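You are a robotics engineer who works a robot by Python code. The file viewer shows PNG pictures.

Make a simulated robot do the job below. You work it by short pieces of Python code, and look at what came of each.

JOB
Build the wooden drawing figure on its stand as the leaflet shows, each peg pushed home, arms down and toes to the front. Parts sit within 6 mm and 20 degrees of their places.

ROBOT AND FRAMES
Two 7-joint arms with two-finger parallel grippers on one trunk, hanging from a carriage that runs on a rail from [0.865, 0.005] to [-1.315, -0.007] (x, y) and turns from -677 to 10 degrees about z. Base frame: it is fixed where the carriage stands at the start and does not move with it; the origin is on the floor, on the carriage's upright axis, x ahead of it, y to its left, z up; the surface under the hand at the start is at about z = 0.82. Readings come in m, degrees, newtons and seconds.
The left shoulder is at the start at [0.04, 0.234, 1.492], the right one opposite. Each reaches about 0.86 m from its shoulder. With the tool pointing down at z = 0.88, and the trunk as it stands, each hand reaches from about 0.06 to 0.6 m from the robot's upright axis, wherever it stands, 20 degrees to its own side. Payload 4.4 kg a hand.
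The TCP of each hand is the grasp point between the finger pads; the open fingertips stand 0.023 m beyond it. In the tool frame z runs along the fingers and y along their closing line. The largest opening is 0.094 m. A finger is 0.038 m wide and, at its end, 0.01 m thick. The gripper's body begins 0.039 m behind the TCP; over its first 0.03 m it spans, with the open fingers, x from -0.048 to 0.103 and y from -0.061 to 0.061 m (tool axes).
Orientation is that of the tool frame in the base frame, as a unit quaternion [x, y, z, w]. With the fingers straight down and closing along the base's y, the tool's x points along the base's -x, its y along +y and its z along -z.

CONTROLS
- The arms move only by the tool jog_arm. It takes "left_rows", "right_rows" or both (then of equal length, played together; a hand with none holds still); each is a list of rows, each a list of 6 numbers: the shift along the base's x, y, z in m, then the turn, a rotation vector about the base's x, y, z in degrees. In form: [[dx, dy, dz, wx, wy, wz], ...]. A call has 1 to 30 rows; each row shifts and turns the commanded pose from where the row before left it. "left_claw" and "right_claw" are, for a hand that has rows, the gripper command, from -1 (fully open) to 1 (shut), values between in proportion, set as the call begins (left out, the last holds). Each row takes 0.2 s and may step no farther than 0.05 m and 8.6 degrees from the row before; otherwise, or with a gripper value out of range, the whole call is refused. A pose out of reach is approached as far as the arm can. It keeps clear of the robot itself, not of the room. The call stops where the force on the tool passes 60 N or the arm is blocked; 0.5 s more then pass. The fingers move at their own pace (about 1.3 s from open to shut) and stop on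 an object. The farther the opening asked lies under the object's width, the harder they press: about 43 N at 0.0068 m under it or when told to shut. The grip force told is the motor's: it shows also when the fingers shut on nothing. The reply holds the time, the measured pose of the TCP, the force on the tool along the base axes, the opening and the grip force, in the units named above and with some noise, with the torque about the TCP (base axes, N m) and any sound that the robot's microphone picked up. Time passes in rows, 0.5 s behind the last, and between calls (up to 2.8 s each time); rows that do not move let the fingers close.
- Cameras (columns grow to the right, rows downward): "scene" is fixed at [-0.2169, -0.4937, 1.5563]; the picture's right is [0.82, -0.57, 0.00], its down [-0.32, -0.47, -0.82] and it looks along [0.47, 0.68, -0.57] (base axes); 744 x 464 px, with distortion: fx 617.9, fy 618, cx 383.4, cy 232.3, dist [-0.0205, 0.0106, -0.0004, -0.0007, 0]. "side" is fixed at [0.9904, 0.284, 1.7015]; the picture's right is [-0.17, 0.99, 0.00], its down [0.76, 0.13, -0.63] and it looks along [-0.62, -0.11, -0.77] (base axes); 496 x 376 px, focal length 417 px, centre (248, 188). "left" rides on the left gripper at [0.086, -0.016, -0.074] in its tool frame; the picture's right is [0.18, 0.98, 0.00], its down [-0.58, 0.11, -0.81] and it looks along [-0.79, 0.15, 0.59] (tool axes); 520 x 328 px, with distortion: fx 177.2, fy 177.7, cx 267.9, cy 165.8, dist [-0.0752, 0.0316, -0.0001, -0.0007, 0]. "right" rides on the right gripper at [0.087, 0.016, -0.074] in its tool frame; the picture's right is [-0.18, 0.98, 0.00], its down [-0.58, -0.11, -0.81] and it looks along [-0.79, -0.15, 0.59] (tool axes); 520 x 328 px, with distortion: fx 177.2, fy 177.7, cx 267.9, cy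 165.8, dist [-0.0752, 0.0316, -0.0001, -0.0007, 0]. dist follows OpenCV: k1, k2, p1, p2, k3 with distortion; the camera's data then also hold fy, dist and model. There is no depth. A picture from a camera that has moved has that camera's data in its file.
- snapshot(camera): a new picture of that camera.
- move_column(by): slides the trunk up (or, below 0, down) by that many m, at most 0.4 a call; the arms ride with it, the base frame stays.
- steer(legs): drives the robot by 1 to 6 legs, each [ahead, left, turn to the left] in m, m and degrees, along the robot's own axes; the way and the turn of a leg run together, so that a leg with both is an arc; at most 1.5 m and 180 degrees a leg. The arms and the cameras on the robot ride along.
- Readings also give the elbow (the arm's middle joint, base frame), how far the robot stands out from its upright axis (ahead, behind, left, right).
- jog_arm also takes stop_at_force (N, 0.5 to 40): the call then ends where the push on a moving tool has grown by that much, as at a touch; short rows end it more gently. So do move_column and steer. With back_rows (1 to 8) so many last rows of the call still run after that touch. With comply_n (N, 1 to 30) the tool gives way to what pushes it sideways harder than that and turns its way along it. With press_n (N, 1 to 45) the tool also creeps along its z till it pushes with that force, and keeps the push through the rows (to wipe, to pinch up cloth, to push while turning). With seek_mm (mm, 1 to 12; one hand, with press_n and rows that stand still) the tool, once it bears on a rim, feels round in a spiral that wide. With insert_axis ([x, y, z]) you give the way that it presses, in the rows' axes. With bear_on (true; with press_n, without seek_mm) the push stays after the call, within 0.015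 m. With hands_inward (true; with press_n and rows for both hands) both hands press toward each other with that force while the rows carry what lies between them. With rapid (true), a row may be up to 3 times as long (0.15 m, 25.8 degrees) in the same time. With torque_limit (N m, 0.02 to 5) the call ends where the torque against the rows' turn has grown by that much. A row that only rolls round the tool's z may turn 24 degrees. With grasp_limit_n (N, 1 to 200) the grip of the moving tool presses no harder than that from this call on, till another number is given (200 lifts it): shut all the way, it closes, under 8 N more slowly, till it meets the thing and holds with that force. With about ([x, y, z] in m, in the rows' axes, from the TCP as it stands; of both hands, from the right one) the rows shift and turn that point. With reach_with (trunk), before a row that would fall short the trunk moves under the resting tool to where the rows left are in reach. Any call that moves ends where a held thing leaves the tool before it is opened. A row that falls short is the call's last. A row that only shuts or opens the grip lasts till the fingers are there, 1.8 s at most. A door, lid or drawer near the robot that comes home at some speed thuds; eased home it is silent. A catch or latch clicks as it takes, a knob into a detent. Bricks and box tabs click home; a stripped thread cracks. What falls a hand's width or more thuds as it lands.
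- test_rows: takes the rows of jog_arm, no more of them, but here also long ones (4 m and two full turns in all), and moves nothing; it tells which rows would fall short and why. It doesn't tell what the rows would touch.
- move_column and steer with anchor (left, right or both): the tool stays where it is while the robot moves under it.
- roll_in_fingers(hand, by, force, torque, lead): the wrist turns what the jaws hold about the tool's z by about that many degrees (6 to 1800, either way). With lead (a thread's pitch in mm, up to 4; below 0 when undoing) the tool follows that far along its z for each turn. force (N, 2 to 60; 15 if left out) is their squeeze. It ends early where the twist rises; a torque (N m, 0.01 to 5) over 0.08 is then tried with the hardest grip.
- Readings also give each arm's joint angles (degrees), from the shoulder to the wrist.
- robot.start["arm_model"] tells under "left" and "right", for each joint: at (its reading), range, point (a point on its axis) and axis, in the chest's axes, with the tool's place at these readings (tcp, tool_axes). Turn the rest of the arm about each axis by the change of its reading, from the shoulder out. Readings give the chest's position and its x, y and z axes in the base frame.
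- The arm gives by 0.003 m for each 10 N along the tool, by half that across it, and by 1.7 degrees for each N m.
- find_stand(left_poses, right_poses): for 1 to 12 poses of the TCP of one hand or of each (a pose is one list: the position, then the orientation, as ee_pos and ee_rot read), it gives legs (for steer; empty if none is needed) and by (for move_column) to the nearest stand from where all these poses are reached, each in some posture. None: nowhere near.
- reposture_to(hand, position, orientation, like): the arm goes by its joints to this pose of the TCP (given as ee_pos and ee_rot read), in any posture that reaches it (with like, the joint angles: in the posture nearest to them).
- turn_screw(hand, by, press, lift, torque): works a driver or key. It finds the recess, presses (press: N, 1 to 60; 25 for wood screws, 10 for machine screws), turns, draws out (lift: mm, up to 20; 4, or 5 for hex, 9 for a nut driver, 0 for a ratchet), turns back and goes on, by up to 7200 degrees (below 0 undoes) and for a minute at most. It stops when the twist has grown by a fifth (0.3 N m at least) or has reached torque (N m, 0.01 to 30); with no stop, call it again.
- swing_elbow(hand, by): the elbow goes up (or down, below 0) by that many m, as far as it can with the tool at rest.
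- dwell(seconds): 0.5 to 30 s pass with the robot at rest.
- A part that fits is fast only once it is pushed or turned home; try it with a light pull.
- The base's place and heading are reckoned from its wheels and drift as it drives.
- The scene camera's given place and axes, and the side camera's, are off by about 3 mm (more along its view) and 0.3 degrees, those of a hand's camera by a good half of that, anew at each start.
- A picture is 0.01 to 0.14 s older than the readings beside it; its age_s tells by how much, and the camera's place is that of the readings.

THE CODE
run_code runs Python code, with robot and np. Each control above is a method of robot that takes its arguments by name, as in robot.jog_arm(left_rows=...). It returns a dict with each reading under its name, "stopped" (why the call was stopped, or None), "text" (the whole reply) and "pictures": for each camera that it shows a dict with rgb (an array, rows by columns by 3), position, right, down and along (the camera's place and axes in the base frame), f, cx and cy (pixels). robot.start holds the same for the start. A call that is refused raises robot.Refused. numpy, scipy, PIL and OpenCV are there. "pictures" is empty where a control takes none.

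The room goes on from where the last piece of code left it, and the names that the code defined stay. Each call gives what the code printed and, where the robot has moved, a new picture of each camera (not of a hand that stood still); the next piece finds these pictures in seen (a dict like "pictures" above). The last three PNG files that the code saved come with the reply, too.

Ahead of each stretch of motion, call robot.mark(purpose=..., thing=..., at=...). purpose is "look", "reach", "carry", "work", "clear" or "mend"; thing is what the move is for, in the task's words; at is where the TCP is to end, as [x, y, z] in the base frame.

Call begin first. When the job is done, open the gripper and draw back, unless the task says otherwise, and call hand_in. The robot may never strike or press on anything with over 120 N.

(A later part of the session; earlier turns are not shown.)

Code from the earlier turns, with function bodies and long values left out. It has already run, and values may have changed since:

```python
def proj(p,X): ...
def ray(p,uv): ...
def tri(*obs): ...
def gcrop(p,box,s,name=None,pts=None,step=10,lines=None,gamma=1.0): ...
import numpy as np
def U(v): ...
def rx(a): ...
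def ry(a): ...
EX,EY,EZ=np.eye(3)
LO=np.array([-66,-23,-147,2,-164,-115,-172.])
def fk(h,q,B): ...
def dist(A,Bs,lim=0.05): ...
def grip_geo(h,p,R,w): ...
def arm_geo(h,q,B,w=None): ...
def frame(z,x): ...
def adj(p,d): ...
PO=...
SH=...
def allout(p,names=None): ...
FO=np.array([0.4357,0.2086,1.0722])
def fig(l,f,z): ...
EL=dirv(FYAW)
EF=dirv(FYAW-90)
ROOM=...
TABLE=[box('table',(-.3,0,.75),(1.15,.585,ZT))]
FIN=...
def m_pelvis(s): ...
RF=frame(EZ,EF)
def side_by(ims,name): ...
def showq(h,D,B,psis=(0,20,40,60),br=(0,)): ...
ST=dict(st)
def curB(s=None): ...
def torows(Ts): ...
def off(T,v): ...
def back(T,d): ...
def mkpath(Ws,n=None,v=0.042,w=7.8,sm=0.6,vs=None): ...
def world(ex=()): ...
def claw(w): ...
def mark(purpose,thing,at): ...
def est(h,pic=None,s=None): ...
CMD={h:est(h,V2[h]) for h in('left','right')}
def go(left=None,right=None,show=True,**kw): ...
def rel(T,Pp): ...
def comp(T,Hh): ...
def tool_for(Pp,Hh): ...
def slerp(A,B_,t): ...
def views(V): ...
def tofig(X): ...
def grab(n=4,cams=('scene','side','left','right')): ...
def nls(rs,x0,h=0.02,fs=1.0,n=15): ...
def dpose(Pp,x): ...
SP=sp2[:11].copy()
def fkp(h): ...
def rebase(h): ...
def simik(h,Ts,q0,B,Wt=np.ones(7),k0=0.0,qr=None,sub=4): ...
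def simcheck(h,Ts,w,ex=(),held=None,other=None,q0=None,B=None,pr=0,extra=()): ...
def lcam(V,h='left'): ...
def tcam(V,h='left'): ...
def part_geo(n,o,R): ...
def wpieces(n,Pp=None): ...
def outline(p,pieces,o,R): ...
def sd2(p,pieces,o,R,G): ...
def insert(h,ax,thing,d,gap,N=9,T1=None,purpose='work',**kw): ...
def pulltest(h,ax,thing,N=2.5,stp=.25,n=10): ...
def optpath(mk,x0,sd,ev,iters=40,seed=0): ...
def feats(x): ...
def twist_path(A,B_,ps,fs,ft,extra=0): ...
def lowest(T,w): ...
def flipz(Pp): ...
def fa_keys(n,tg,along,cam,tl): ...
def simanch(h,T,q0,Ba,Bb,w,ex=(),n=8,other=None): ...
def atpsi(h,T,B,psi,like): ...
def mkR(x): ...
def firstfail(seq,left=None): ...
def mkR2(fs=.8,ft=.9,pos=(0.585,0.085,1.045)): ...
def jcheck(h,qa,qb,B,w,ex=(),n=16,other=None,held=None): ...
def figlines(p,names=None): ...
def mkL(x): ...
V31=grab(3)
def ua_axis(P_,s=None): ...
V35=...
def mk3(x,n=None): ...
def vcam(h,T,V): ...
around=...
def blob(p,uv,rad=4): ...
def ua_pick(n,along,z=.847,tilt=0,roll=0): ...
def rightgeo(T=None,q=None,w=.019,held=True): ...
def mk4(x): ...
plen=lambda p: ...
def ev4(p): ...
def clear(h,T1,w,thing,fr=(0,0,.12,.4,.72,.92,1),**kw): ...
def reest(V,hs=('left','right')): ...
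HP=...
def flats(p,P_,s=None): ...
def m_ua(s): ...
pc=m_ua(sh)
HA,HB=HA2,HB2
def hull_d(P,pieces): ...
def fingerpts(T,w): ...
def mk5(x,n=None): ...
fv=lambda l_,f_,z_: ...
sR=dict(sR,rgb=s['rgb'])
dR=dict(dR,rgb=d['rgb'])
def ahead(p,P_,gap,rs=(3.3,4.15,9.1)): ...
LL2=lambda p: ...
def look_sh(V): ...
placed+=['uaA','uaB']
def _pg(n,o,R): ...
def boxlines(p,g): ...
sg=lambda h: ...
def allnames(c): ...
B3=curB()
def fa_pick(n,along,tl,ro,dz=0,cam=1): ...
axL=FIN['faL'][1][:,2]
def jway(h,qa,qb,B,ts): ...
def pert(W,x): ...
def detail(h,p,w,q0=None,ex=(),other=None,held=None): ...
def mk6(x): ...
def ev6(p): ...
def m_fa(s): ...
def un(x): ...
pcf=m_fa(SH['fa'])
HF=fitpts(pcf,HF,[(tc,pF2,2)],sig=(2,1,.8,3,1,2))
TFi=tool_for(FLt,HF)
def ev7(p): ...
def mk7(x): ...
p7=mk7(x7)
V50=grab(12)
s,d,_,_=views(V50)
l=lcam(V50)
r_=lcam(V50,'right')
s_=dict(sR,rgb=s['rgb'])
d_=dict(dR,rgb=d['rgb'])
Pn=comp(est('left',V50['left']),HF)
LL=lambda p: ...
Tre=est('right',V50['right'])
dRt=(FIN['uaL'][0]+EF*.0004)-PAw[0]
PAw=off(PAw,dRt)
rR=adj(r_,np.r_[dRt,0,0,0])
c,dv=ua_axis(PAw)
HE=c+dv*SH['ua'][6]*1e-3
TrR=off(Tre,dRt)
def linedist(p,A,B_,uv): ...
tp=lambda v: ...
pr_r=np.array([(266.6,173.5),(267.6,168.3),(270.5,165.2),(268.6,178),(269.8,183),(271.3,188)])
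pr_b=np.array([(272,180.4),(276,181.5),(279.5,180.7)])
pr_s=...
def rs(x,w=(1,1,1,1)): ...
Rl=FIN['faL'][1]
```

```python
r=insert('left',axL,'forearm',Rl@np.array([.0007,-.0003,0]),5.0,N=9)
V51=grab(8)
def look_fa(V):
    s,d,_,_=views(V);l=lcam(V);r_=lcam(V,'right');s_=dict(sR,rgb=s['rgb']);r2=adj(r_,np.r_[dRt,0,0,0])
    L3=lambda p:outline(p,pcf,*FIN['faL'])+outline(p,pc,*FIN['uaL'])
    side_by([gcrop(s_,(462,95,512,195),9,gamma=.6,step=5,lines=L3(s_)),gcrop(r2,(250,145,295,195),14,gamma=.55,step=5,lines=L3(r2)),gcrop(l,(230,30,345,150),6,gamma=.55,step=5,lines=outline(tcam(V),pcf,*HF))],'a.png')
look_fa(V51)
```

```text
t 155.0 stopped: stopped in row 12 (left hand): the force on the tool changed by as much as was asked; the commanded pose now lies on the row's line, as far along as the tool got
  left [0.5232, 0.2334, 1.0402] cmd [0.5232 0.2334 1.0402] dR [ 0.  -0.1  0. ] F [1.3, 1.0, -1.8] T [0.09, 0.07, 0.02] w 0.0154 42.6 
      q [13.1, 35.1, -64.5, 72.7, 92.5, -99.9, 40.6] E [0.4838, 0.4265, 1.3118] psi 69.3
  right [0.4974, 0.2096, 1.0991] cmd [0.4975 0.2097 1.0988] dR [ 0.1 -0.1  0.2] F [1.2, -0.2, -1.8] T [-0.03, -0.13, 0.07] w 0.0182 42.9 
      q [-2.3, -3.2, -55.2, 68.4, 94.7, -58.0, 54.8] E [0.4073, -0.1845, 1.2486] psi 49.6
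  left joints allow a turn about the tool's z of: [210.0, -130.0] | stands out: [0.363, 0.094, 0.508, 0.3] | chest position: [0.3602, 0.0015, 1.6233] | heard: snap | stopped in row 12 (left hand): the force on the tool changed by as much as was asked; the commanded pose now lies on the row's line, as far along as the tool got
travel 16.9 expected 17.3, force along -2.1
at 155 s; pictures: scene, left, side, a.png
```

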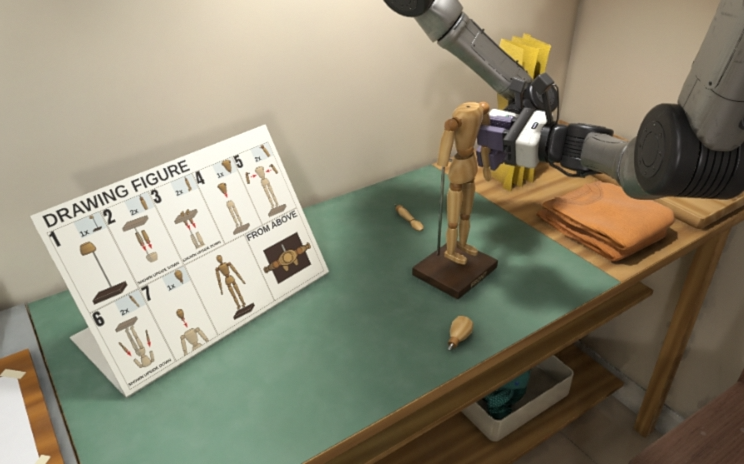

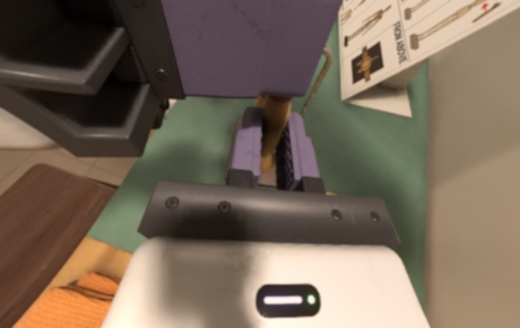

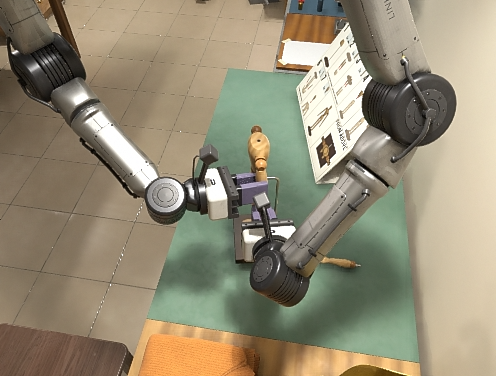

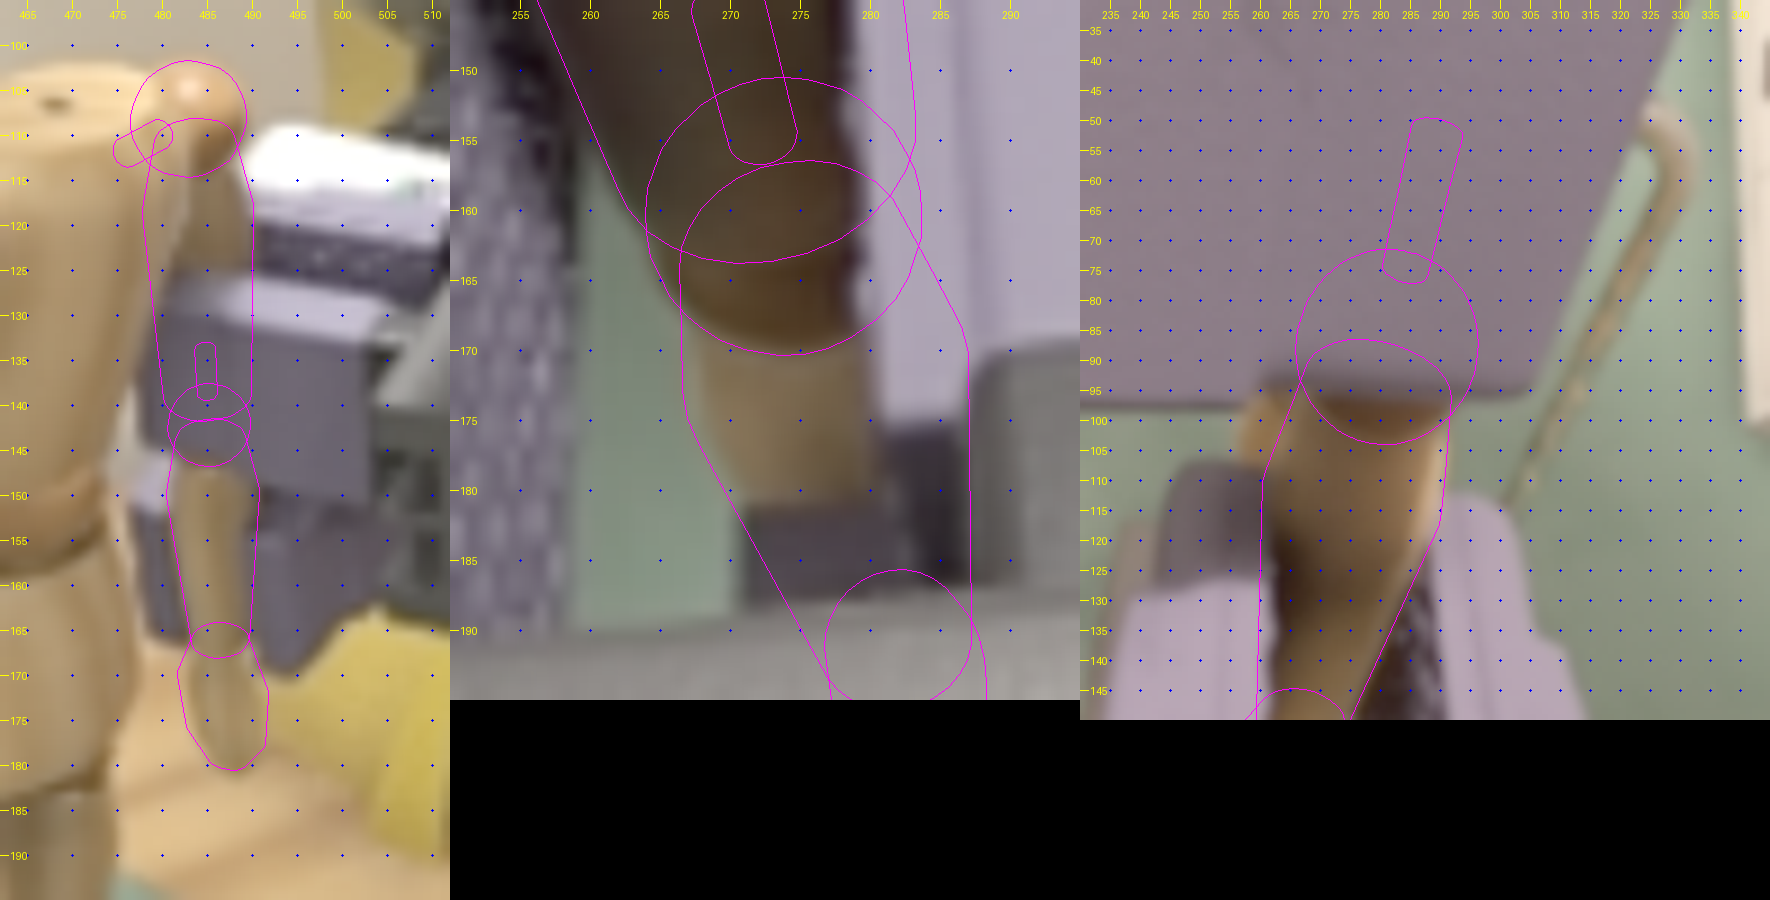

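```python
ok=pulltest('left',axL,'forearm',N=3.5,n=10);print(ok,ST['right_contact_force'],ST['left_ft_torque'],ST['right_ft_torque'])
V52=grab(8);look_fa(V52)
```

```text
pull: stopped in row 3 (left hand): the force on the tool changed by as much as was asked; the commanded pose now lies on the row's line, as far along as the tool got | F [0.9, 2.0, 0.9] moved -0.2 dt 1.0999999999999943 []
True [1.7, -0.6, -2.4] [0.09, 0.02, -0.02] [-0.03, -0.12, 0.05]
at 156 s; pictures: scene, side, a.png
```

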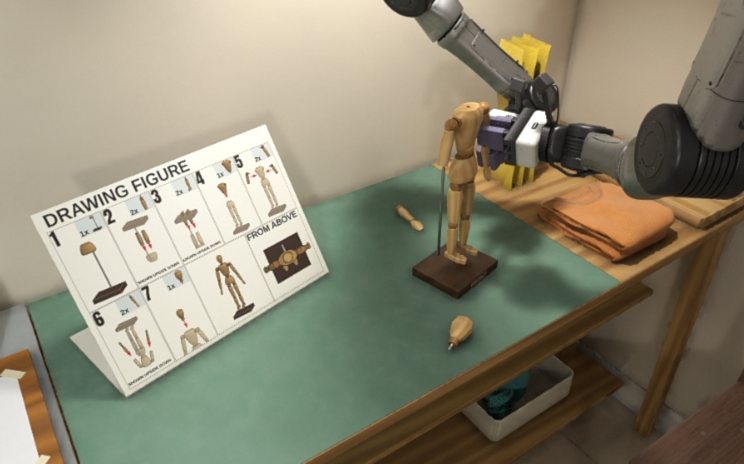

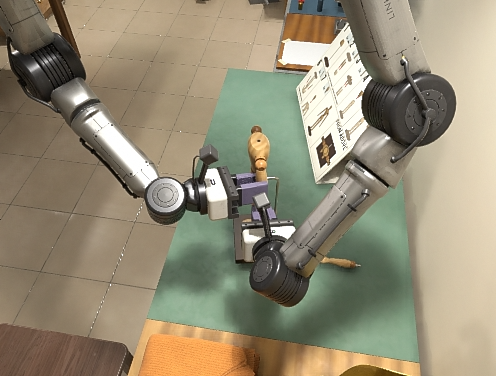

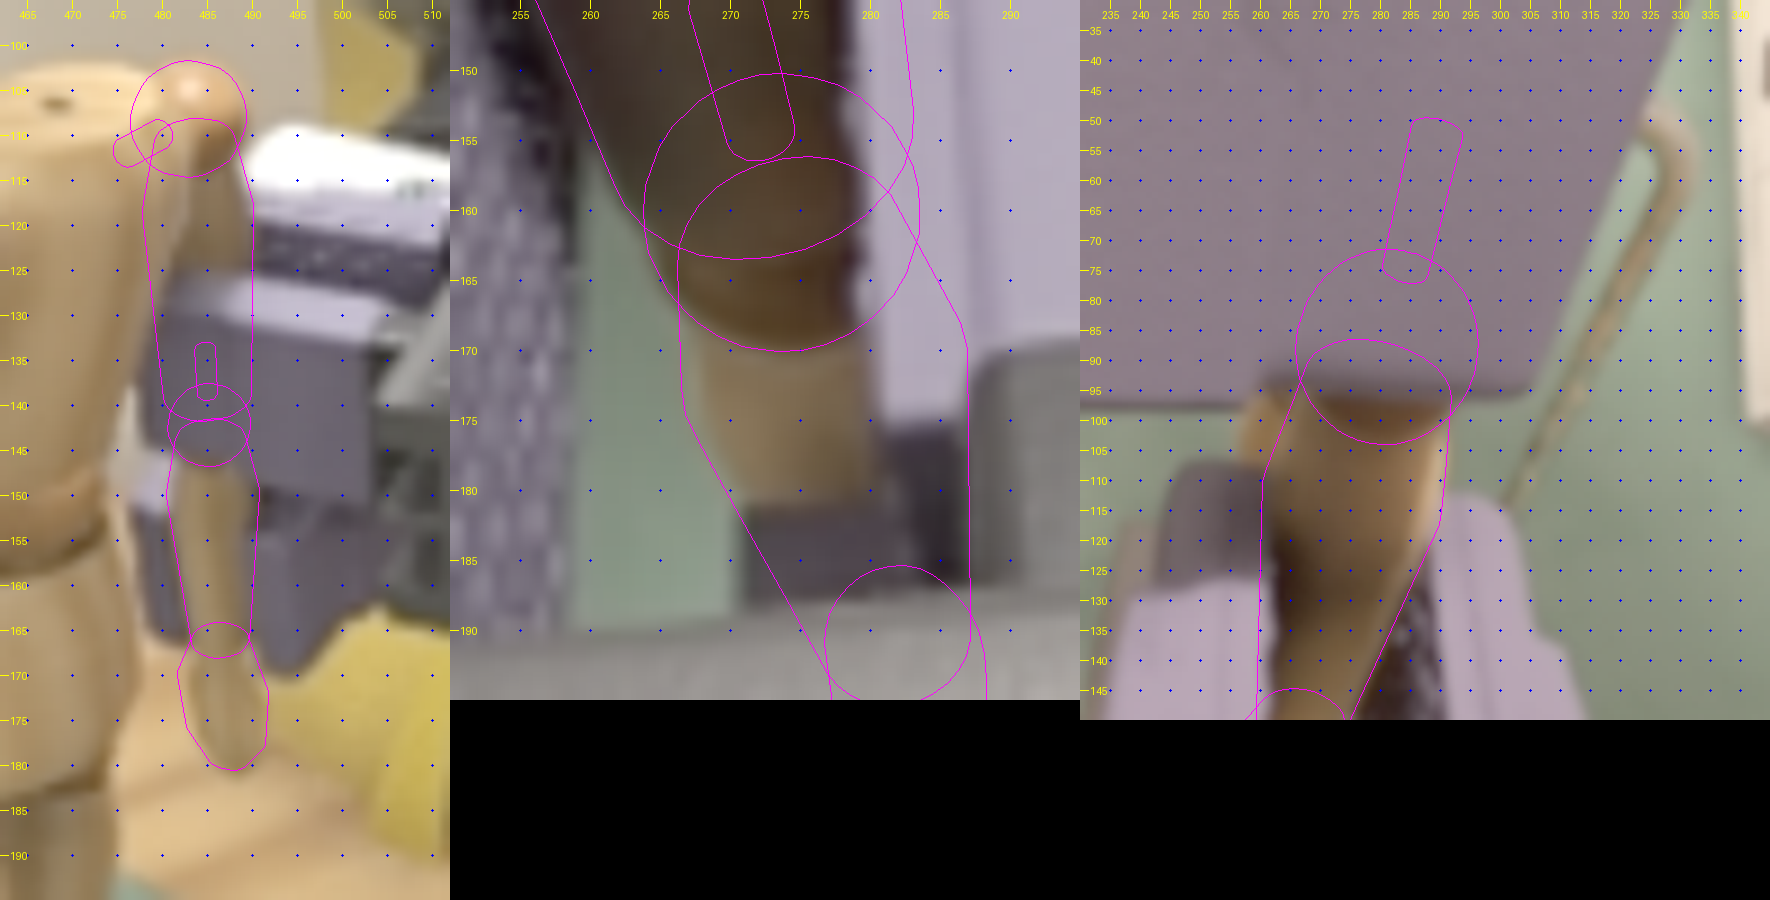

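```python
PO['faA']=FIN['faL'];placed.append('faA');body=wpieces('chest')+[FO+X@RF.T for X in m_pelvis(SP)]
def ua_hold(n,along,yaw,pitch=0,depth=.012):
    c,dv=ua_axis(PO[n]);z_=U(-EF-dv*(-EF@dv));R_=frame(z_,-dv)@rx(np.radians(yaw))@ry(np.radians(pitch));return c+dv*along*1e-3-R_[:,2]*depth,R_
TGg=fa_pick('faB',44.5,0,0);HG=rel(TGg,PO['faB']);TGi=tool_for(FIN['faR'],HG);axR=FIN['faR'][1][:,2];print(TGi[0],TGi[1][:,2])
for al,yw in((44,0),(44,-8),(44,8),(41,0),(41,-8),(41,8),(38,-8)):
    T_=ua_hold('uaB',al,yw);print(al,yw,T_[1][:,2].round(2),[round(hull_d(fingerpts(T_,w),body).min()*1e3,1) for w in(.0183,.026,.028)],dist(grip_geo('right',*T_,.026),grip_geo('left',*TGi,.026)))
showq('right',{'hold':ua_hold('uaB',44,0)},B3,psis=(30,50,70))
showq('left',{'pick':TGg,'ins':TGi,'pre':off(TGi,-axR*.018)},B3,psis=(10,30,50,70))
```

```text
[0.3498 0.1862 1.0407] [ 0.9165  0.2759 -0.2896]
44 0 [-0.24  0.97  0.  ] [np.float64(8.4), np.float64(5.3), np.float64(4.4)] (0.0106, 'rail', 'rail')
44 -8 [-0.11  0.99 -0.03] [np.float64(8.6), np.float64(5.2), np.float64(4.3)] (0.0065, 'body', 'body')
44 8 [-0.37  0.93  0.03] [np.float64(5.9), np.float64(2.7), np.float64(1.8)] (0.0163, 'rail', 'rail')
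41 0 [-0.24  0.97  0.  ] [np.float64(7.2), np.float64(4.0), np.float64(3.1)] (0.0134, 'rail', 'rail')
41 -8 [-0.11  0.99 -0.03] [np.float64(7.3), np.float64(3.8), np.float64(2.9)] (0.0065, 'body', 'body')
41 8 [-0.37  0.93  0.03] [np.float64(4.7), np.float64(1.5), np.float64(0.7)] (0.0183, 'rail', 'rail')
38 -8 [-0.11  0.99 -0.03] [np.float64(5.9), np.float64(2.5), np.float64(1.6)] (0.0073, 'body', 'body')
hold      |  -28   -5  -38   77   83  -61   69 y-0.18 |  -19    2  -54   77   98  -48   69 y-0.22 |   -9    7  -71   77  117  -35   63 y-0.25
pick      |  -21   18   -1   57   26  -38 -106 y0.35 |  -19   26  -20   57   31  -33  -91 y0.39 |  -13   34  -41   57   33  -27  -74 y0.43 |   -4   39  -64   57   32  -21  -53 y0.45
ins       |  -56   -1  -13   79 -149  -56  -24 y0.22 |  -51    9  -29   79 -129  -65  -35 y0.28 |  -44   18  -47   79 -112  -77  -43 y0.33 |  -33   25  -68   79  -97  -90  -46 y0.37
pre       |  -53   -1  -13   74 -150  -59  -22 y0.21 |  -49    8  -30   74 -130  -67  -33 y0.27 |  -42   17  -48   74 -112  -78  -40 y0.32 |  -32   23  -68   74  -96  -90  -43 y0.35
at 156 s; pictures: none, as the robot has not moved
```

```python
rebase('right');TLa,TRa=CMD['left'],CMD['right'];Lb=off(back(TLa,.024),[0,0,-.004]);Rb=back(TRa,.036)
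fr=[0,0,.12,.4,.72,.92,1]
pL=[(TLa[0]+(Lb[0]-TLa[0])*f_,TLa[1]) for f_ in fr];pR=[(TRa[0]+(Rb[0]-TRa[0])*f_,TRa[1]) for f_ in fr]
qr,c1=simcheck('right',pR,.026,ex=('uaA','faA'));og=[rightgeo(T_,q,.026,False) for q,T_ in zip(qr,pR)];ql,c2=simcheck('left',pL,.026,ex=('faA',),other=og)
print([round(hull_d(fingerpts(T_,.026),body).min()*1e3,1) for T_ in pR])
t=robot.test_rows(left_rows=torows(pL),right_rows=torows(pR))['text'];print(t)
if t.startswith('every') and min(c1,c2)>.003:
    mark('clear','forearm and upper arm',Lb[0]);r=go(left=pL,right=pR,left_claw=claw(.026),right_claw=claw(.026))
    V53=grab(8);reest(V53)
    s,d,_,_=views(V53);l=lcam(V53);r_=lcam(V53,'right');s_=dict(sR,rgb=s['rgb']);d_=dict(dR,rgb=d['rgb']);print('neck',tofig(tri((s_,blob(s,HP['sN'],3)),(d_,blob(d,HP['dN'],3)))[0]))
    side_by([around(s_,fig(20,0,0),55,lines=figlines(s_),gamma=.8,size=700),gcrop(l,(220,0,340,160),4.4,lines=allout(l,['uaA','faA']),gamma=.7),gcrop(r_,(190,20,310,190),4.1,lines=allout(r_,['uaA','faA']),gamma=.7)],'a.png')
```

```text
right n 6 step 0.012 0.0 err 0.0023 maxdq 1 minmargin 20 min|q6| 58 qend [ -2   1 -54  73  96 -60  57] psi 49 
    grip (0.0047, 'tip', 'chest', 0) arm (0.1, None, None, 0) part (9,) other (0.1, None, None, 0)
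left n 6 step 0.007 0.0 err 0.0014 maxdq 1 minmargin 13 min|q6| 100 qend [  15   35  -64   70   93 -102   40] psi 69 
    grip (0.0264, 'tip', 'uaA', 0) arm (0.0222, 'wrist', 'yellow', 6) part (9,) other (0.0097, 'rail', 'rail', 0)
[np.float64(5.0), np.float64(5.0), np.float64(5.9), np.float64(9.4), np.float64(17.3), np.float64(23.2), np.float64(25.5)]
every row is in reach
t 158.2 stopped: None
  left [0.545, 0.2372, 1.0427] cmd [0.5448 0.2399 1.0431] dR [-0.5  0.3  0.1] F [0.6, 0.3, 0.4] T [0.01, -0.03, 0.0] w 0.0265 0.1 
      q [15.1, 34.3, -64.0, 70.1, 93.2, -102.1, 39.2] E [0.497, 0.4268, 1.3155] psi 68.7
  right [0.5126, 0.1775, 1.0998] cmd [0.5119 0.177  1.1017] dR [ 0.  0. -0.] F [-0.1, -0.2, -0.1] T [0.03, -0.01, 0.0] w 0.0261 0.0 
      q [-2.0, 0.7, -53.7, 72.2, 95.9, -60.1, 56.2] E [0.4086, -0.2103, 1.2499] psi 49.0
  left joints allow a turn about the tool's z of: [210.0, -130.0] | right joints allow a turn about the tool's z of: [120.0, -220.0] | stands out: [0.384, 0.094, 0.503, 0.305] | chest position: [0.36, 0.0014, 1.6233]
left off [-0.0006 -0.0024 -0.0002] [-0.4788  0.2666  0.0812]
right off [ 0.001   0.0008 -0.0022] [-0.0203  0.0132  0.0136]
neck [-0.1178  0.7773 87.243 ]
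at 158 s; pictures: scene, right, left, side, a.png
```

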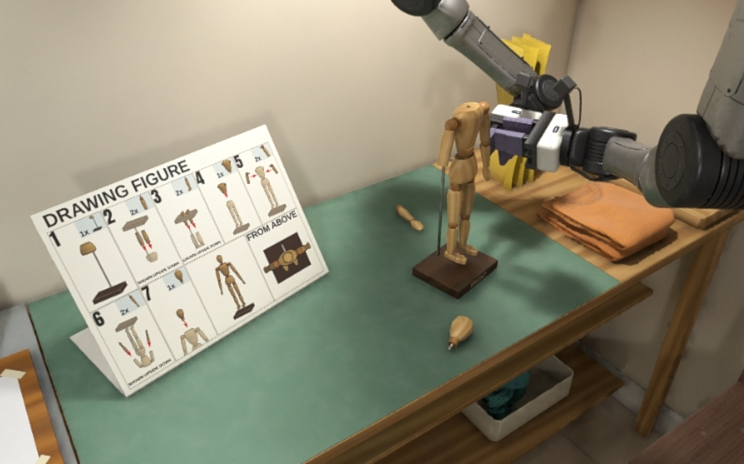

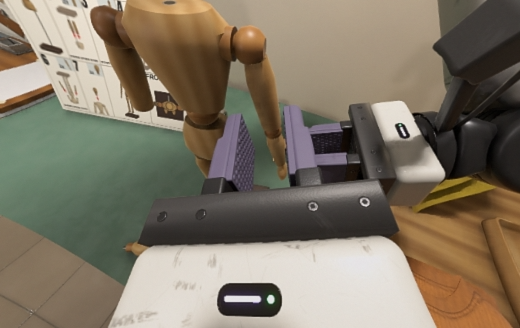

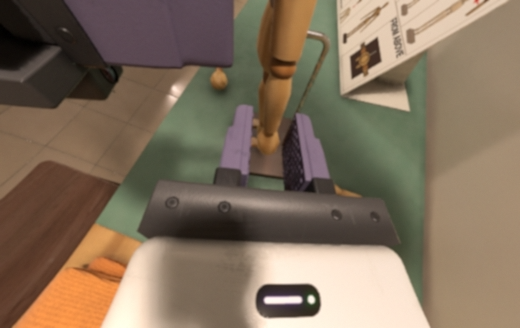

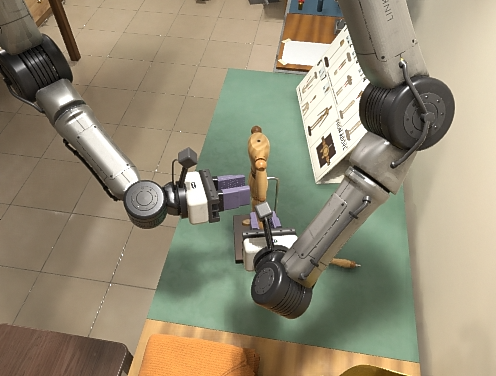

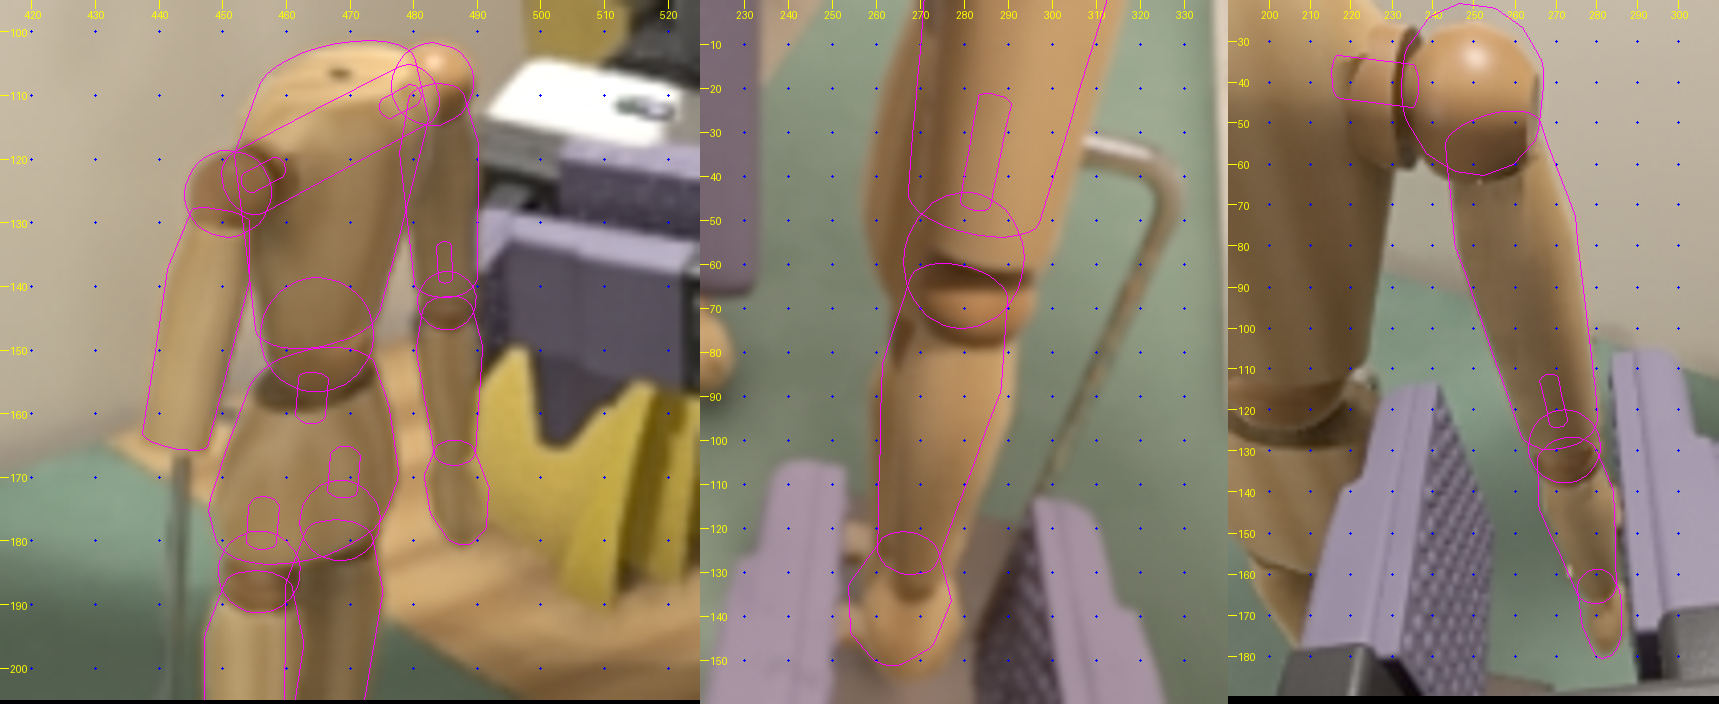

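```python
Lb=CMD['left'];Rb=CMD['right'];qn=np.array(ST['left_joint angles'])
TGp=off(TGg,[.0005,.0005,.003]);TGh=off(TGp,[0,0,.03])
THo=off(ua_hold('uaB',44.5,-3),-dRt+EF*.0005);THpre=back(THo,.030)
def mkRH(n):
    mid=(fig(0,52,27),slerp(Rb[1],THpre[1],.5));return mkpath([Rb,mid,THpre],n=n)
pr_=mkRH(12);qr,c1=simcheck('right',pr_,.029);print(tofig(Rb[0]),tofig(THpre[0]))
oth=rightgeo(Rb,None,.029,False)
W0=jway('left',qn,atpsi('left',TGh,B3,35,np.array([-19,26,-20,57,31,-33,-91])),B3,(.33,.66));print([W[0] for W in W0],[W[1][:,2] for W in W0])
def mk8(x): return mkpath([Lb,pert(W0[0],x[:6]),pert(W0[1],x[6:12]),TGh,TGp],vs=[.04,.042,.042,.016])
def ev8(p):
    qs,ca,cg,err=detail('left',p,.03,ex=('faB',))
    return min(ca[2:].min(),.035)+min(ca.min(),.022)+min(cg[2:].min(),.025)+min(cg.min(),.008)-.03*plen(p)-.0004*len(p)-.002*max(0,24-np.abs(qs[:,5]).min())-.002*max(0,9-(qs-LO).min())-err
x8=optpath(mk8,np.zeros(12),np.array([8,8,8,4,4,4]*2),ev8,iters=120)
p8=mk8(x8);q8_,_=simcheck('left',p8,.03,ex=('faB',),other=oth,pr=2);print(plen(p8),np.linalg.norm(p8[-1][0]-p8[0][0]));print(detail('left',p8,.03)[1:])
```

```text
right n 12 step 0.016 3.7 err 0.0008 maxdq 3 minmargin 24 min|q6| 48 qend [-22   6 -52  82  99 -48  68] psi 48 
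    grip (0.0081, 'tip', 'chest', 8) arm (0.1, None, None, 0) part (9,) other (0.1, None, None, 0)
[67.4746 48.5087 27.3301] [-60.8318  42.2732  25.1929]
[array([0.5224, 0.2572, 0.9566]), array([0.5034, 0.3169, 0.8971])] [array([-0.6637, -0.3466, -0.6628]), array([-0.3362, -0.2273, -0.914 ])]
opt [ 92.676 -32.031  66.538  36.597  11.248  -8.632  19.281   3.502 -43.261 -25.466  -3.745  21.774] 0.06411703627794929
left n 28 step 0.020 7.8 err 0.0012 maxdq 21 minmargin 12 min|q6| 23 qend [ -6  40 -61  59  32 -23 -56] psi 68 
    grip (0.0131, 'tip', 'faA', 0) arm (0.0241, 'wrist', 'yellow', 0) part (9,) other (0.0268, 'tip', 'tip', 0)
[[  15   34  -64   70   93 -102   39]
 [  19   32  -67   70   87 -103   39]
 [  24   29  -73   69   76 -103   38]
 [  25   29  -75   71   69  -96   32]
 [  20   35  -73   74   67  -81   22]
 [  14   38  -70   73   69  -65    8]
 [   8   39  -65   67   78  -51  -15]
 [   2   35  -55   53   97  -46  -51]
 [   1   27  -45   33  109  -53  -85]
 [  -1   33  -49   44  102  -45  -85]
 [  -3   38  -56   54   89  -37  -79]
 [  -3   42  -62   62   71  -29  -69]
 [  -6   45  -62   67   45  -27  -57]
 [  -8   43  -59   65   30  -26  -53]
 [  -6   40  -61   59   32  -23  -56]]
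0.40359817391208397 0.26786716594927545
(array([0.0241, 0.0264, 0.0404, 0.0431, 0.0451, 0.0482, 0.0488, 0.0507, 0.0536, 0.0445, 0.0393, 0.0493, 0.06  , 0.06  , 0.06  , 0.06  , 0.06  , 0.06  , 0.06  ,
       0.06  , 0.06  , 0.0592, 0.0514, 0.0454, 0.0409, 0.0395, 0.047 , 0.0581, 0.06  ]), array([0.0131, 0.0161, 0.0264, 0.0405, 0.05  , 0.05  , 0.05  , 0.0387, 0.0342, 0.0377, 0.0348, 0.0302, 0.0404, 0.05  , 0.0438, 0.0303, 0.0282, 0.0337, 0.0264,
       0.0153, 0.0089, 0.0085, 0.0115, 0.015 , 0.0177, 0.0182, 0.0112, 0.0056, 0.0055]), np.float64(4.3686484478688944e-08))
at 158 s; pictures: none, as the robot has not moved
```

```python
def mkRH(n): return mkpath([Rb,(fig(35,61,27),slerp(Rb[1],THpre[1],.25)),(fig(-35,60,26),slerp(Rb[1],THpre[1],.8)),back(THpre,.008),THpre],n=n,vs=[.02,.03,.02,.008])
pr_=mkRH(14);qr,c1=simcheck('right',pr_,.029)
def mk8(x):
    Ws,tw=twist_path(Lb[1],TGh[1],[np.array((0.535,0.29,1.005))+x[:3]*1e-3,np.array((0.505,0.35,.94))+x[3:6]*1e-3,TGh[0]],np.array([.25,.62,1])+np.r_[x[6:8],0]/100,np.array([.25,.62,1])+np.r_[x[8:10],0]/100,0)
    return mkpath([Lb]+Ws+[TGp],vs=[.035,.042,.042,.016])
for x in([0]*10,[0,-10,-15,0,-15,-20,0,0,0,0],[0,-10,-15,0,-15,-20,10,12,-10,-12],[0,-10,-15,0,-15,-20,-8,-12,10,12],[5,-15,-25,0,-20,-30,15,20,-15,-20]):
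    p8=mk8(np.array(x,float));q8_,_=simcheck('left',p8,.03,ex=('faB',),other=oth);print(plen(p8),detail('left',p8,.03)[1:3])
```

```text
right n 14 step 0.017 4.1 err 0.0008 maxdq 3 minmargin 24 min|q6| 48 qend [-22   6 -52  82  99 -48  68] psi 48 
    grip (0.0144, 'tip', 'uaB', 14) arm (0.1, None, None, 0) part (9,) other (0.1, None, None, 0)
left n 21 step 0.015 7.5 err 0.0012 maxdq 7 minmargin 13 min|q6| 20 qend [ -1  42 -74  59  29 -20 -43] psi 78 
    grip (0.0061, 'tip', 'faA', 2) arm (0.0159, 'wrist', 'yellow', 3) part (9,) other (0.0268, 'tip', 'tip', 0)
0.2771971099109268 (array([0.0241, 0.0225, 0.018 , 0.0159, 0.0163, 0.0224, 0.0311, 0.0409, 0.0456, 0.0409, 0.0365, 0.0326, 0.0303, 0.0296, 0.0295, 0.0299, 0.0309, 0.0327, 0.0369,
       0.0468, 0.0584, 0.06  ]), array([0.0131, 0.0104, 0.0061, 0.0064, 0.01  , 0.0175, 0.0272, 0.0383, 0.0447, 0.045 , 0.05  , 0.05  , 0.05  , 0.05  , 0.05  , 0.05  , 0.0412, 0.031 , 0.0217,
       0.0107, 0.0055, 0.0055]))
left n 21 step 0.016 7.5 err 0.0012 maxdq 7 minmargin 13 min|q6| 20 qend [  0  42 -75  59  29 -20 -42] psi 79 
    grip (0.0018, 'tip', 'faA', 3) arm (0.0185, 'wrist', 'yellow', 3) part (9,) other (0.0268, 'tip', 'tip', 0)
0.2783476952641385 (array([0.0241, 0.0228, 0.0201, 0.0185, 0.0191, 0.024 , 0.0316, 0.0413, 0.0524, 0.0576, 0.0538, 0.0504, 0.0473, 0.0441, 0.0412, 0.0389, 0.0371, 0.0362, 0.0379,
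       0.047 , 0.0586, 0.06  ]), array([0.0131, 0.0105, 0.0049, 0.0018, 0.0023, 0.0112, 0.0242, 0.0329, 0.0328, 0.0317, 0.0355, 0.0424, 0.05  , 0.05  , 0.048 , 0.0428, 0.0348, 0.0276, 0.0209,
       0.0107, 0.0055, 0.0055]))
left n 21 step 0.018 7.8 err 0.0012 maxdq 6 minmargin 13 min|q6| 19 qend [  3  42 -83  59  26 -19 -35] psi 84 
    grip (-0.0, 'tip', 'faA', 3) arm (0.0214, 'wrist', 'yellow', 2) part (9,) other (0.0268, 'tip', 'tip', 0)
0.27855759316892315 (array([0.0241, 0.0232, 0.0214, 0.0237, 0.0284, 0.0381, 0.0485, 0.051 , 0.0475, 0.0442, 0.0414, 0.0397, 0.0386, 0.0378, 0.0372, 0.0369, 0.0368, 0.0371, 0.0392,
       0.0484, 0.06  , 0.06  ]), array([ 0.0131,  0.0103,  0.0041, -0.    ,  0.0047,  0.0176,  0.0283,  0.0299,  0.0306,  0.0338,  0.0366,  0.0446,  0.05  ,  0.05  ,  0.0466,  0.0392,  0.0325,
        0.0265,  0.0213,  0.0114,  0.0056,  0.0055]))
left n 21 step 0.015 7.8 err 0.0012 maxdq 9 minmargin 13 min|q6| 21 qend [ -3  41 -69  59  31 -21 -48] psi 74 
    grip (0.0008, 'tip', 'faA', 4) arm (0.0148, 'wrist', 'yellow', 4) part (9,) other (0.0268, 'tip', 'tip', 0)
0.2782038477379624 (array([0.0241, 0.0225, 0.0194, 0.0167, 0.0148, 0.0159, 0.0194, 0.0266, 0.0354, 0.0454, 0.0565, 0.06  , 0.06  , 0.0561, 0.0492, 0.0433, 0.0391, 0.0365, 0.0372,
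       0.046 , 0.0576, 0.06  ]), array([0.0131, 0.0109, 0.0057, 0.003 , 0.0008, 0.0031, 0.0115, 0.0233, 0.0319, 0.0344, 0.037 , 0.0437, 0.05  , 0.05  , 0.0496, 0.0435, 0.0378, 0.03  , 0.0219,
       0.0112, 0.0056, 0.0055]))
left n 22 step 0.018 7.8 err 0.0012 maxdq 6 minmargin 13 min|q6| 18 qend [  6  43 -88  59  24 -18 -28] psi 89 
    grip (-0.0013, 'tip', 'faA', 3) arm (0.0225, 'wrist', 'yellow', 2) part (9,) other (0.0268, 'tip', 'tip', 0)
0.28424565313281436 (array([0.0241, 0.0235, 0.0225, 0.025 , 0.0307, 0.0401, 0.0529, 0.0547, 0.051 , 0.0478, 0.0454, 0.0439, 0.0428, 0.0419, 0.0411, 0.0406, 0.0403, 0.0402, 0.0404,
       0.0425, 0.052 , 0.06  , 0.06  ]), array([ 0.0131,  0.0108,  0.0049, -0.0013, -0.0012,  0.0121,  0.0229,  0.0204,  0.025 ,  0.0302,  0.0341,  0.0378,  0.046 ,  0.0466,  0.0423,  0.0371,  0.0321,
        0.0276,  0.0238,  0.0204,  0.011 ,  0.0056,  0.0055]))
at 158 s; pictures: none, as the robot has not moved
```

```python
def detail(h,p,w,q0=None,ex=(),other=None,held=None):
    B=curB();qs=simik(h,p,ST[h+'_joint angles'] if q0 is None else q0,B,sub=2);Wd=world(ex)+(other or [])+TABLE
    ca=[dist(arm_geo(h,q,B),Wd,.06)[0] for q in qs];cg=[dist(grip_geo(h,*T,w)+(part_geo(held[0],*comp(T,held[1])) if held else []),Wd)[0] for T in p]
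    err=max(np.linalg.norm(fk(h,q,B)['p']-T[0]) for q,T in zip(qs[1:],p[1:]))
    return qs,np.array(ca),np.array(cg),err
def mk8(x):
    Ws,tw=twist_path(Lb[1],TGh[1],[Lb[0]+fv(8,-32,-10),np.array((0.535,0.30,.985))+x[:3]*1e-3,np.array((0.505,0.35,.925))+x[3:6]*1e-3,TGh[0]],np.array([.17,.35,.68,1])+np.r_[0,x[6:8],0]/100,np.array([.06,.3,.66,1])+np.r_[0,x[8:10],0]/100,0)
    return mkpath([Lb]+Ws+[TGp],vs=[.025,.035,.042,.042,.016])
for x in([0]*10,[0,0,0,0,0,0,-5,-15,10,15]):
    p8=mk8(np.array(x,float));q8_,_=simcheck('left',p8,.03,ex=('faB',),other=oth);print(plen(p8),detail('left',p8,.03)[1:3])
p8=mk8(np.zeros(10));q8_=simik('left',p8+[TGg],qn,B3)
qrh=simik('right',pr_+[THo],ST['right_joint angles'],B3)[-1];othH=rightgeo(THo,qrh,.019,False)
TGpre=off(TGi,-axR*.0175)
def mk9(x,Ta=TGg):
    L1=off(Ta,[0,0,.03]);Wo=off(back(TGpre,.012),-EF*.02-axR*.014)
    Ws,tw=twist_path(Ta[1],Wo[1],[(0.42,0.36,.91),(0.345,0.28,.97)],[.33,.7],[.33,.7],0)
    return mkpath([Ta,L1,pert(Ws[0],x[:6]),pert(Ws[1],x[6:12]),Wo,off(TGpre,-axR*.005),TGpre],vs=[.022,.042,.042,.035,.018,.006])
p9=mk9(np.zeros(12));q9_,_=simcheck('left',p9,.016,ex=('faB',),other=othH,q0=q8_[-1],held=('faB',HG),pr=2);print(detail('left',p9,.016,q8_[-1],('faB',),othH,('faB',HG))[1:])
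```

```text
left n 21 step 0.016 7.6 err 0.0012 maxdq 8 minmargin 13 min|q6| 20 qend [  0  42 -75  59  29 -20 -42] psi 79 
    grip (0.0103, 'tip', 'faA', 2) arm (0.0119, 'wrist', 'yellow', 3) part (9,) other (0.0268, 'tip', 'tip', 0)
0.2817459856123833 (array([0.0241, 0.0207, 0.0135, 0.0119, 0.0165, 0.0221, 0.0302, 0.0394, 0.0497, 0.0461, 0.0426, 0.0394, 0.0367, 0.0349, 0.0338, 0.0333, 0.0333, 0.0341, 0.0371,
       0.0467, 0.0584, 0.06  ]), array([0.0131, 0.0108, 0.0103, 0.0145, 0.0167, 0.0211, 0.0297, 0.0404, 0.0452, 0.0421, 0.0444, 0.0488, 0.05  , 0.05  , 0.05  , 0.0488, 0.0389, 0.0299, 0.0216,
       0.0109, 0.0056, 0.0042]))
left n 22 step 0.016 7.6 err 0.0012 maxdq 10 minmargin 13 min|q6| 22 qend [ -3  41 -68  59  31 -22 -49] psi 73 
    grip (0.0103, 'tip', 'faA', 2) arm (0.0112, 'wrist', 'yellow', 3) part (9,) other (0.0268, 'tip', 'tip', 0)
0.28189052572966383 (array([0.0241, 0.0208, 0.0135, 0.0112, 0.0141, 0.0165, 0.021 , 0.0262, 0.0324, 0.0401, 0.0489, 0.055 , 0.053 , 0.0512, 0.0483, 0.0431, 0.0385, 0.0355, 0.0344,
       0.0369, 0.0462, 0.0575, 0.06  ]), array([0.0131, 0.0109, 0.0103, 0.0143, 0.0159, 0.0175, 0.021 , 0.0268, 0.0345, 0.0425, 0.0454, 0.0491, 0.05  , 0.05  , 0.05  , 0.05  , 0.0497, 0.0414, 0.032 ,
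       0.0217, 0.011 , 0.0056, 0.0042]))
left n 19 step 0.025 7.5 err 0.0005 maxdq 16 minmargin 29 min|q6| 20 qend [ -37   21  -60   74 -104  -85  -43] psi 61 
    grip (0.0336, 'tip', 'pelvis', 19) arm (0.0359, 'elbow', 'wall', 4) part (0.0048, 'faB peg', 'uaB', 19) other (0.0068, 'faB peg', 'tip', 19)
[[   0   41  -76   58   29  -20  -43]
 [  -3   45  -72   66   24  -24  -39]
 [ -14   46  -61   75   -3  -29  -30]
 [ -24   43  -53   80  -32  -33  -22]
 [ -31   39  -51   82  -55  -42  -18]
 [ -35   36  -53   82  -72  -54  -18]
 [ -37   32  -56   79  -85  -66  -22]
 [ -37   26  -58   75  -95  -77  -30]
 [ -37   21  -60   71 -103  -86  -39]
 [ -37   21  -60   74 -104  -85  -43]]
(array([0.06  , 0.0598, 0.045 , 0.0362, 0.0359, 0.0392, 0.0447, 0.0518, 0.06  , 0.0566, 0.06  , 0.06  , 0.06  , 0.06  , 0.06  , 0.06  , 0.06  , 0.06  , 0.06  ,
       0.06  ]), array([-0.0066, -0.0004,  0.0155,  0.0271,  0.0331,  0.0387,  0.0443,  0.0426,  0.0347,  0.0397,  0.046 ,  0.05  ,  0.05  ,  0.0436,  0.0435,  0.0371,  0.0178,
        0.0111,  0.0065,  0.0048]), np.float64(1.2232689366099854e-09))
at 158 s; pictures: none, as the robot has not moved
```

```python
def mk8(x):
    Ws,tw=twist_path(Lb[1],TGh[1],[Lb[0]+fv(7,-32,-10),np.array((0.532,0.30,.985))+x[:3]*1e-3,np.array((0.505,0.35,.922))+x[3:6]*1e-3,TGh[0]],np.array([.17,.37,.69,1])+np.r_[0,x[6:8],0]/100,np.array([.06,.3,.66,1])+np.r_[0,x[8:10],0]/100,0)
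    Ws=[pert(W,[0,0,0,0,0,a]) for W,a in zip(Ws,(x[10],x[11],0,0))]
    return mkpath([Lb]+Ws+[TGp],vs=[.025,.035,.042,.042,.016])
for x in([0]*10+[-9,-6],[0]*10+[-13,-9]):
    p8=mk8(np.array(x,float));q8_,_=simcheck('left',p8,.03,ex=('faB',),other=oth);print(plen(p8),detail('left',p8,.03)[1:3])
yl=[g for g in ROOM if g[1]=='yellow'][0];r35=lcam(V35,'right')
side_by([gcrop(views(V31)[0],(480,20,570,200),4,lines=boxlines(s,yl),step=0),gcrop(r35,(330,60,520,328),2.7,lines=boxlines(r35,yl),step=0)],'a.png')
```

```text
left n 21 step 0.016 7.6 err 0.0012 maxdq 7 minmargin 13 min|q6| 20 qend [  0  42 -77  59  29 -20 -41] psi 80 
    grip (0.0082, 'tip', 'faA', 2) arm (0.0223, 'wrist', 'yellow', 2) part (9,) other (0.0268, 'tip', 'tip', 0)
0.28153082034357263 (array([0.0241, 0.0232, 0.0223, 0.0226, 0.0227, 0.0248, 0.0279, 0.0356, 0.0465, 0.0478, 0.044 , 0.0405, 0.0378, 0.0361, 0.035 , 0.0343, 0.0342, 0.0347, 0.0376,
       0.0471, 0.0588, 0.06  ]), array([0.0131, 0.0107, 0.0082, 0.0107, 0.014 , 0.0173, 0.025 , 0.0347, 0.0401, 0.0375, 0.041 , 0.0467, 0.05  , 0.05  , 0.05  , 0.0467, 0.0375, 0.029 , 0.0211,
       0.0108, 0.0056, 0.0042]))
left n 21 step 0.017 7.6 err 0.0012 maxdq 7 minmargin 13 min|q6| 20 qend [  1  42 -77  59  28 -20 -41] psi 80 
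    grip (0.0079, 'tip', 'faA', 2) arm (0.0239, 'wrist', 'yellow', 1) part (9,) other (0.0268, 'tip', 'tip', 0)
0.2816147054459906 (array([0.0241, 0.0239, 0.0251, 0.0278, 0.0294, 0.0293, 0.0303, 0.0336, 0.043 , 0.0499, 0.0453, 0.0412, 0.0381, 0.0361, 0.035 , 0.0344, 0.0343, 0.0349, 0.0376,
       0.0469, 0.059 , 0.06  ]), array([0.0131, 0.0109, 0.0079, 0.009 , 0.0127, 0.0154, 0.0224, 0.032 , 0.0388, 0.0359, 0.0393, 0.0452, 0.05  , 0.05  , 0.05  , 0.0469, 0.0375, 0.0291, 0.0214,
       0.011 , 0.0056, 0.0042]))
at 158 s; pictures: a.png
```

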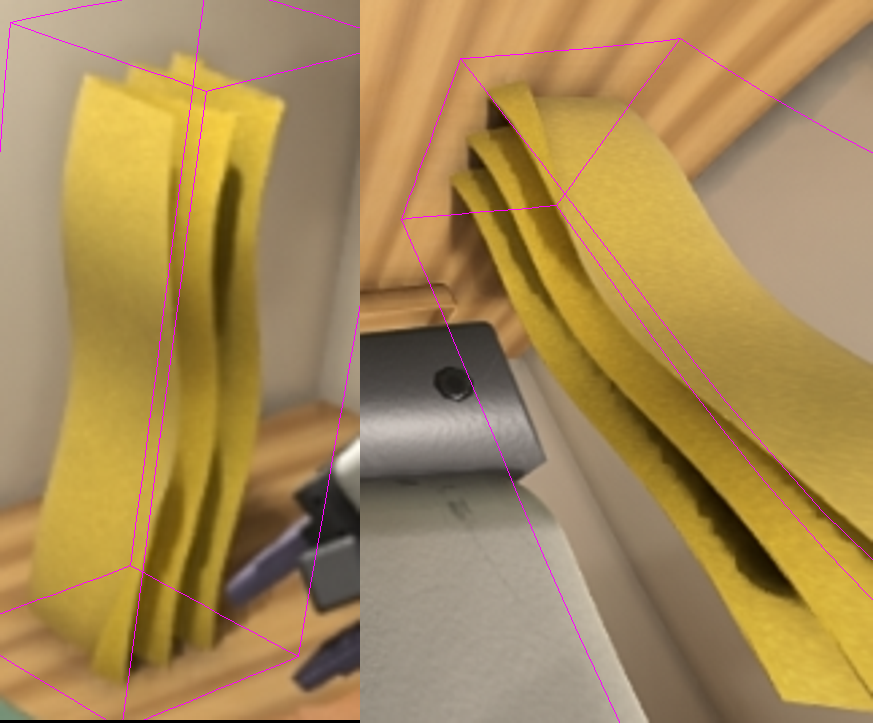

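```python
def mk8(x):
    Ws,tw=twist_path(Lb[1],TGh[1],[Lb[0]+fv(11,-31,-9),np.array((0.534,0.30,.985)),np.array((0.505,0.35,.922)),TGh[0]],[.17,.37,.69,1],[.06,.3,.66,1],0)
    Ws=[pert(W,[0,0,0,0,0,a]) for W,a in zip(Ws,(x[0],x[1],0,0))]
    return mkpath([Lb]+Ws+[TGp],vs=[.025,.035,.042,.042,.016])
p8=mk8([-10,-7]);n=len(p8)-1;pr_=mkRH(16);pr_=pr_+[pr_[-1]]*(n-16)
qr,c1=simcheck('right',pr_,.029);og=[rightgeo(T_,q,.029,False) for q,T_ in zip(qr,pr_)];q8_,c2=simcheck('left',p8,.032,ex=('faB',),other=og)
t=robot.test_rows(left_rows=torows(p8),right_rows=torows(pr_))['text'];print(t)
if t.startswith('every') and min(c1,c2)>.009:
    mark('reach','forearm',TGg[0]);r=go(left=p8,right=pr_,left_claw=claw(.032),right_claw=claw(.0295))
    V54=grab(10);print(est('left',V54['left'])[0],fkp('left'));reest(V54,('right',))
    l=lcam(V54);r_=lcam(V54,'right')
    side_by([gcrop(l,(225,30,330,185),6,lines=allout(l,['faB']),gamma=.65,step=5),gcrop(r_,(200,10,330,165),6,lines=allout(r_,['uaB','chest']),gamma=.7,step=5)],'a.png')
```

```text
right n 21 step 0.015 3.7 err 0.0008 maxdq 2 minmargin 24 min|q6| 48 qend [-22   6 -52  82  99 -48  68] psi 48 
    grip (0.0144, 'tip', 'uaB', 16) arm (0.1, None, None, 0) part (9,) other (0.1, None, None, 0)
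left n 21 step 0.016 7.6 err 0.0012 maxdq 7 minmargin 13 min|q6| 20 qend [  1  42 -77  59  29 -20 -41] psi 80 
    grip (0.01, 'tip', 'faA', 2) arm (0.0218, 'wrist', 'yellow', 3) part (9,) other (0.0267, 'tip', 'tip', 0)
every row is in reach
t 162.6 stopped: None
  left [0.4696, 0.408, 0.8488] cmd [0.4708 0.4057 0.8477] dR [-0.5  0.  -0.1] F [-0.1, 0.3, -0.4] T [-0.01, 0.01, 0.01] w 0.0322 0.1 
      q [0.1, 41.9, -76.0, 58.2, 30.1, -19.1, -43.1] E [0.4038, 0.4646, 1.3245] psi 79.2
  right [0.3854, 0.1514, 1.0981] cmd [0.3869 0.1529 1.0974] dR [ 0.1 -0.3  0.4] F [-0.2, -0.1, -0.3] T [0.01, 0.02, -0.02] w 0.0294 0.1 
      q [-22.7, 6.1, -51.7, 82.0, 98.7, -48.9, 68.2] E [0.2785, -0.2499, 1.2715] psi 47.9
  left joints allow a turn about the tool's z of: [230.0, -360.0] | right joints allow a turn about the tool's z of: [140.0, -240.0] | stands out: [0.258, 0.169, 0.535, 0.328] | chest position: [0.36, 0.0014, 1.6233]
[0.471  0.407  0.8483] [0.4691 0.4071 0.8464]
right off [-0.0025 -0.0017  0.0015] [ 0.119  -0.2583  0.2845]
at 163 s; pictures: scene, right, left, side, a.png
```

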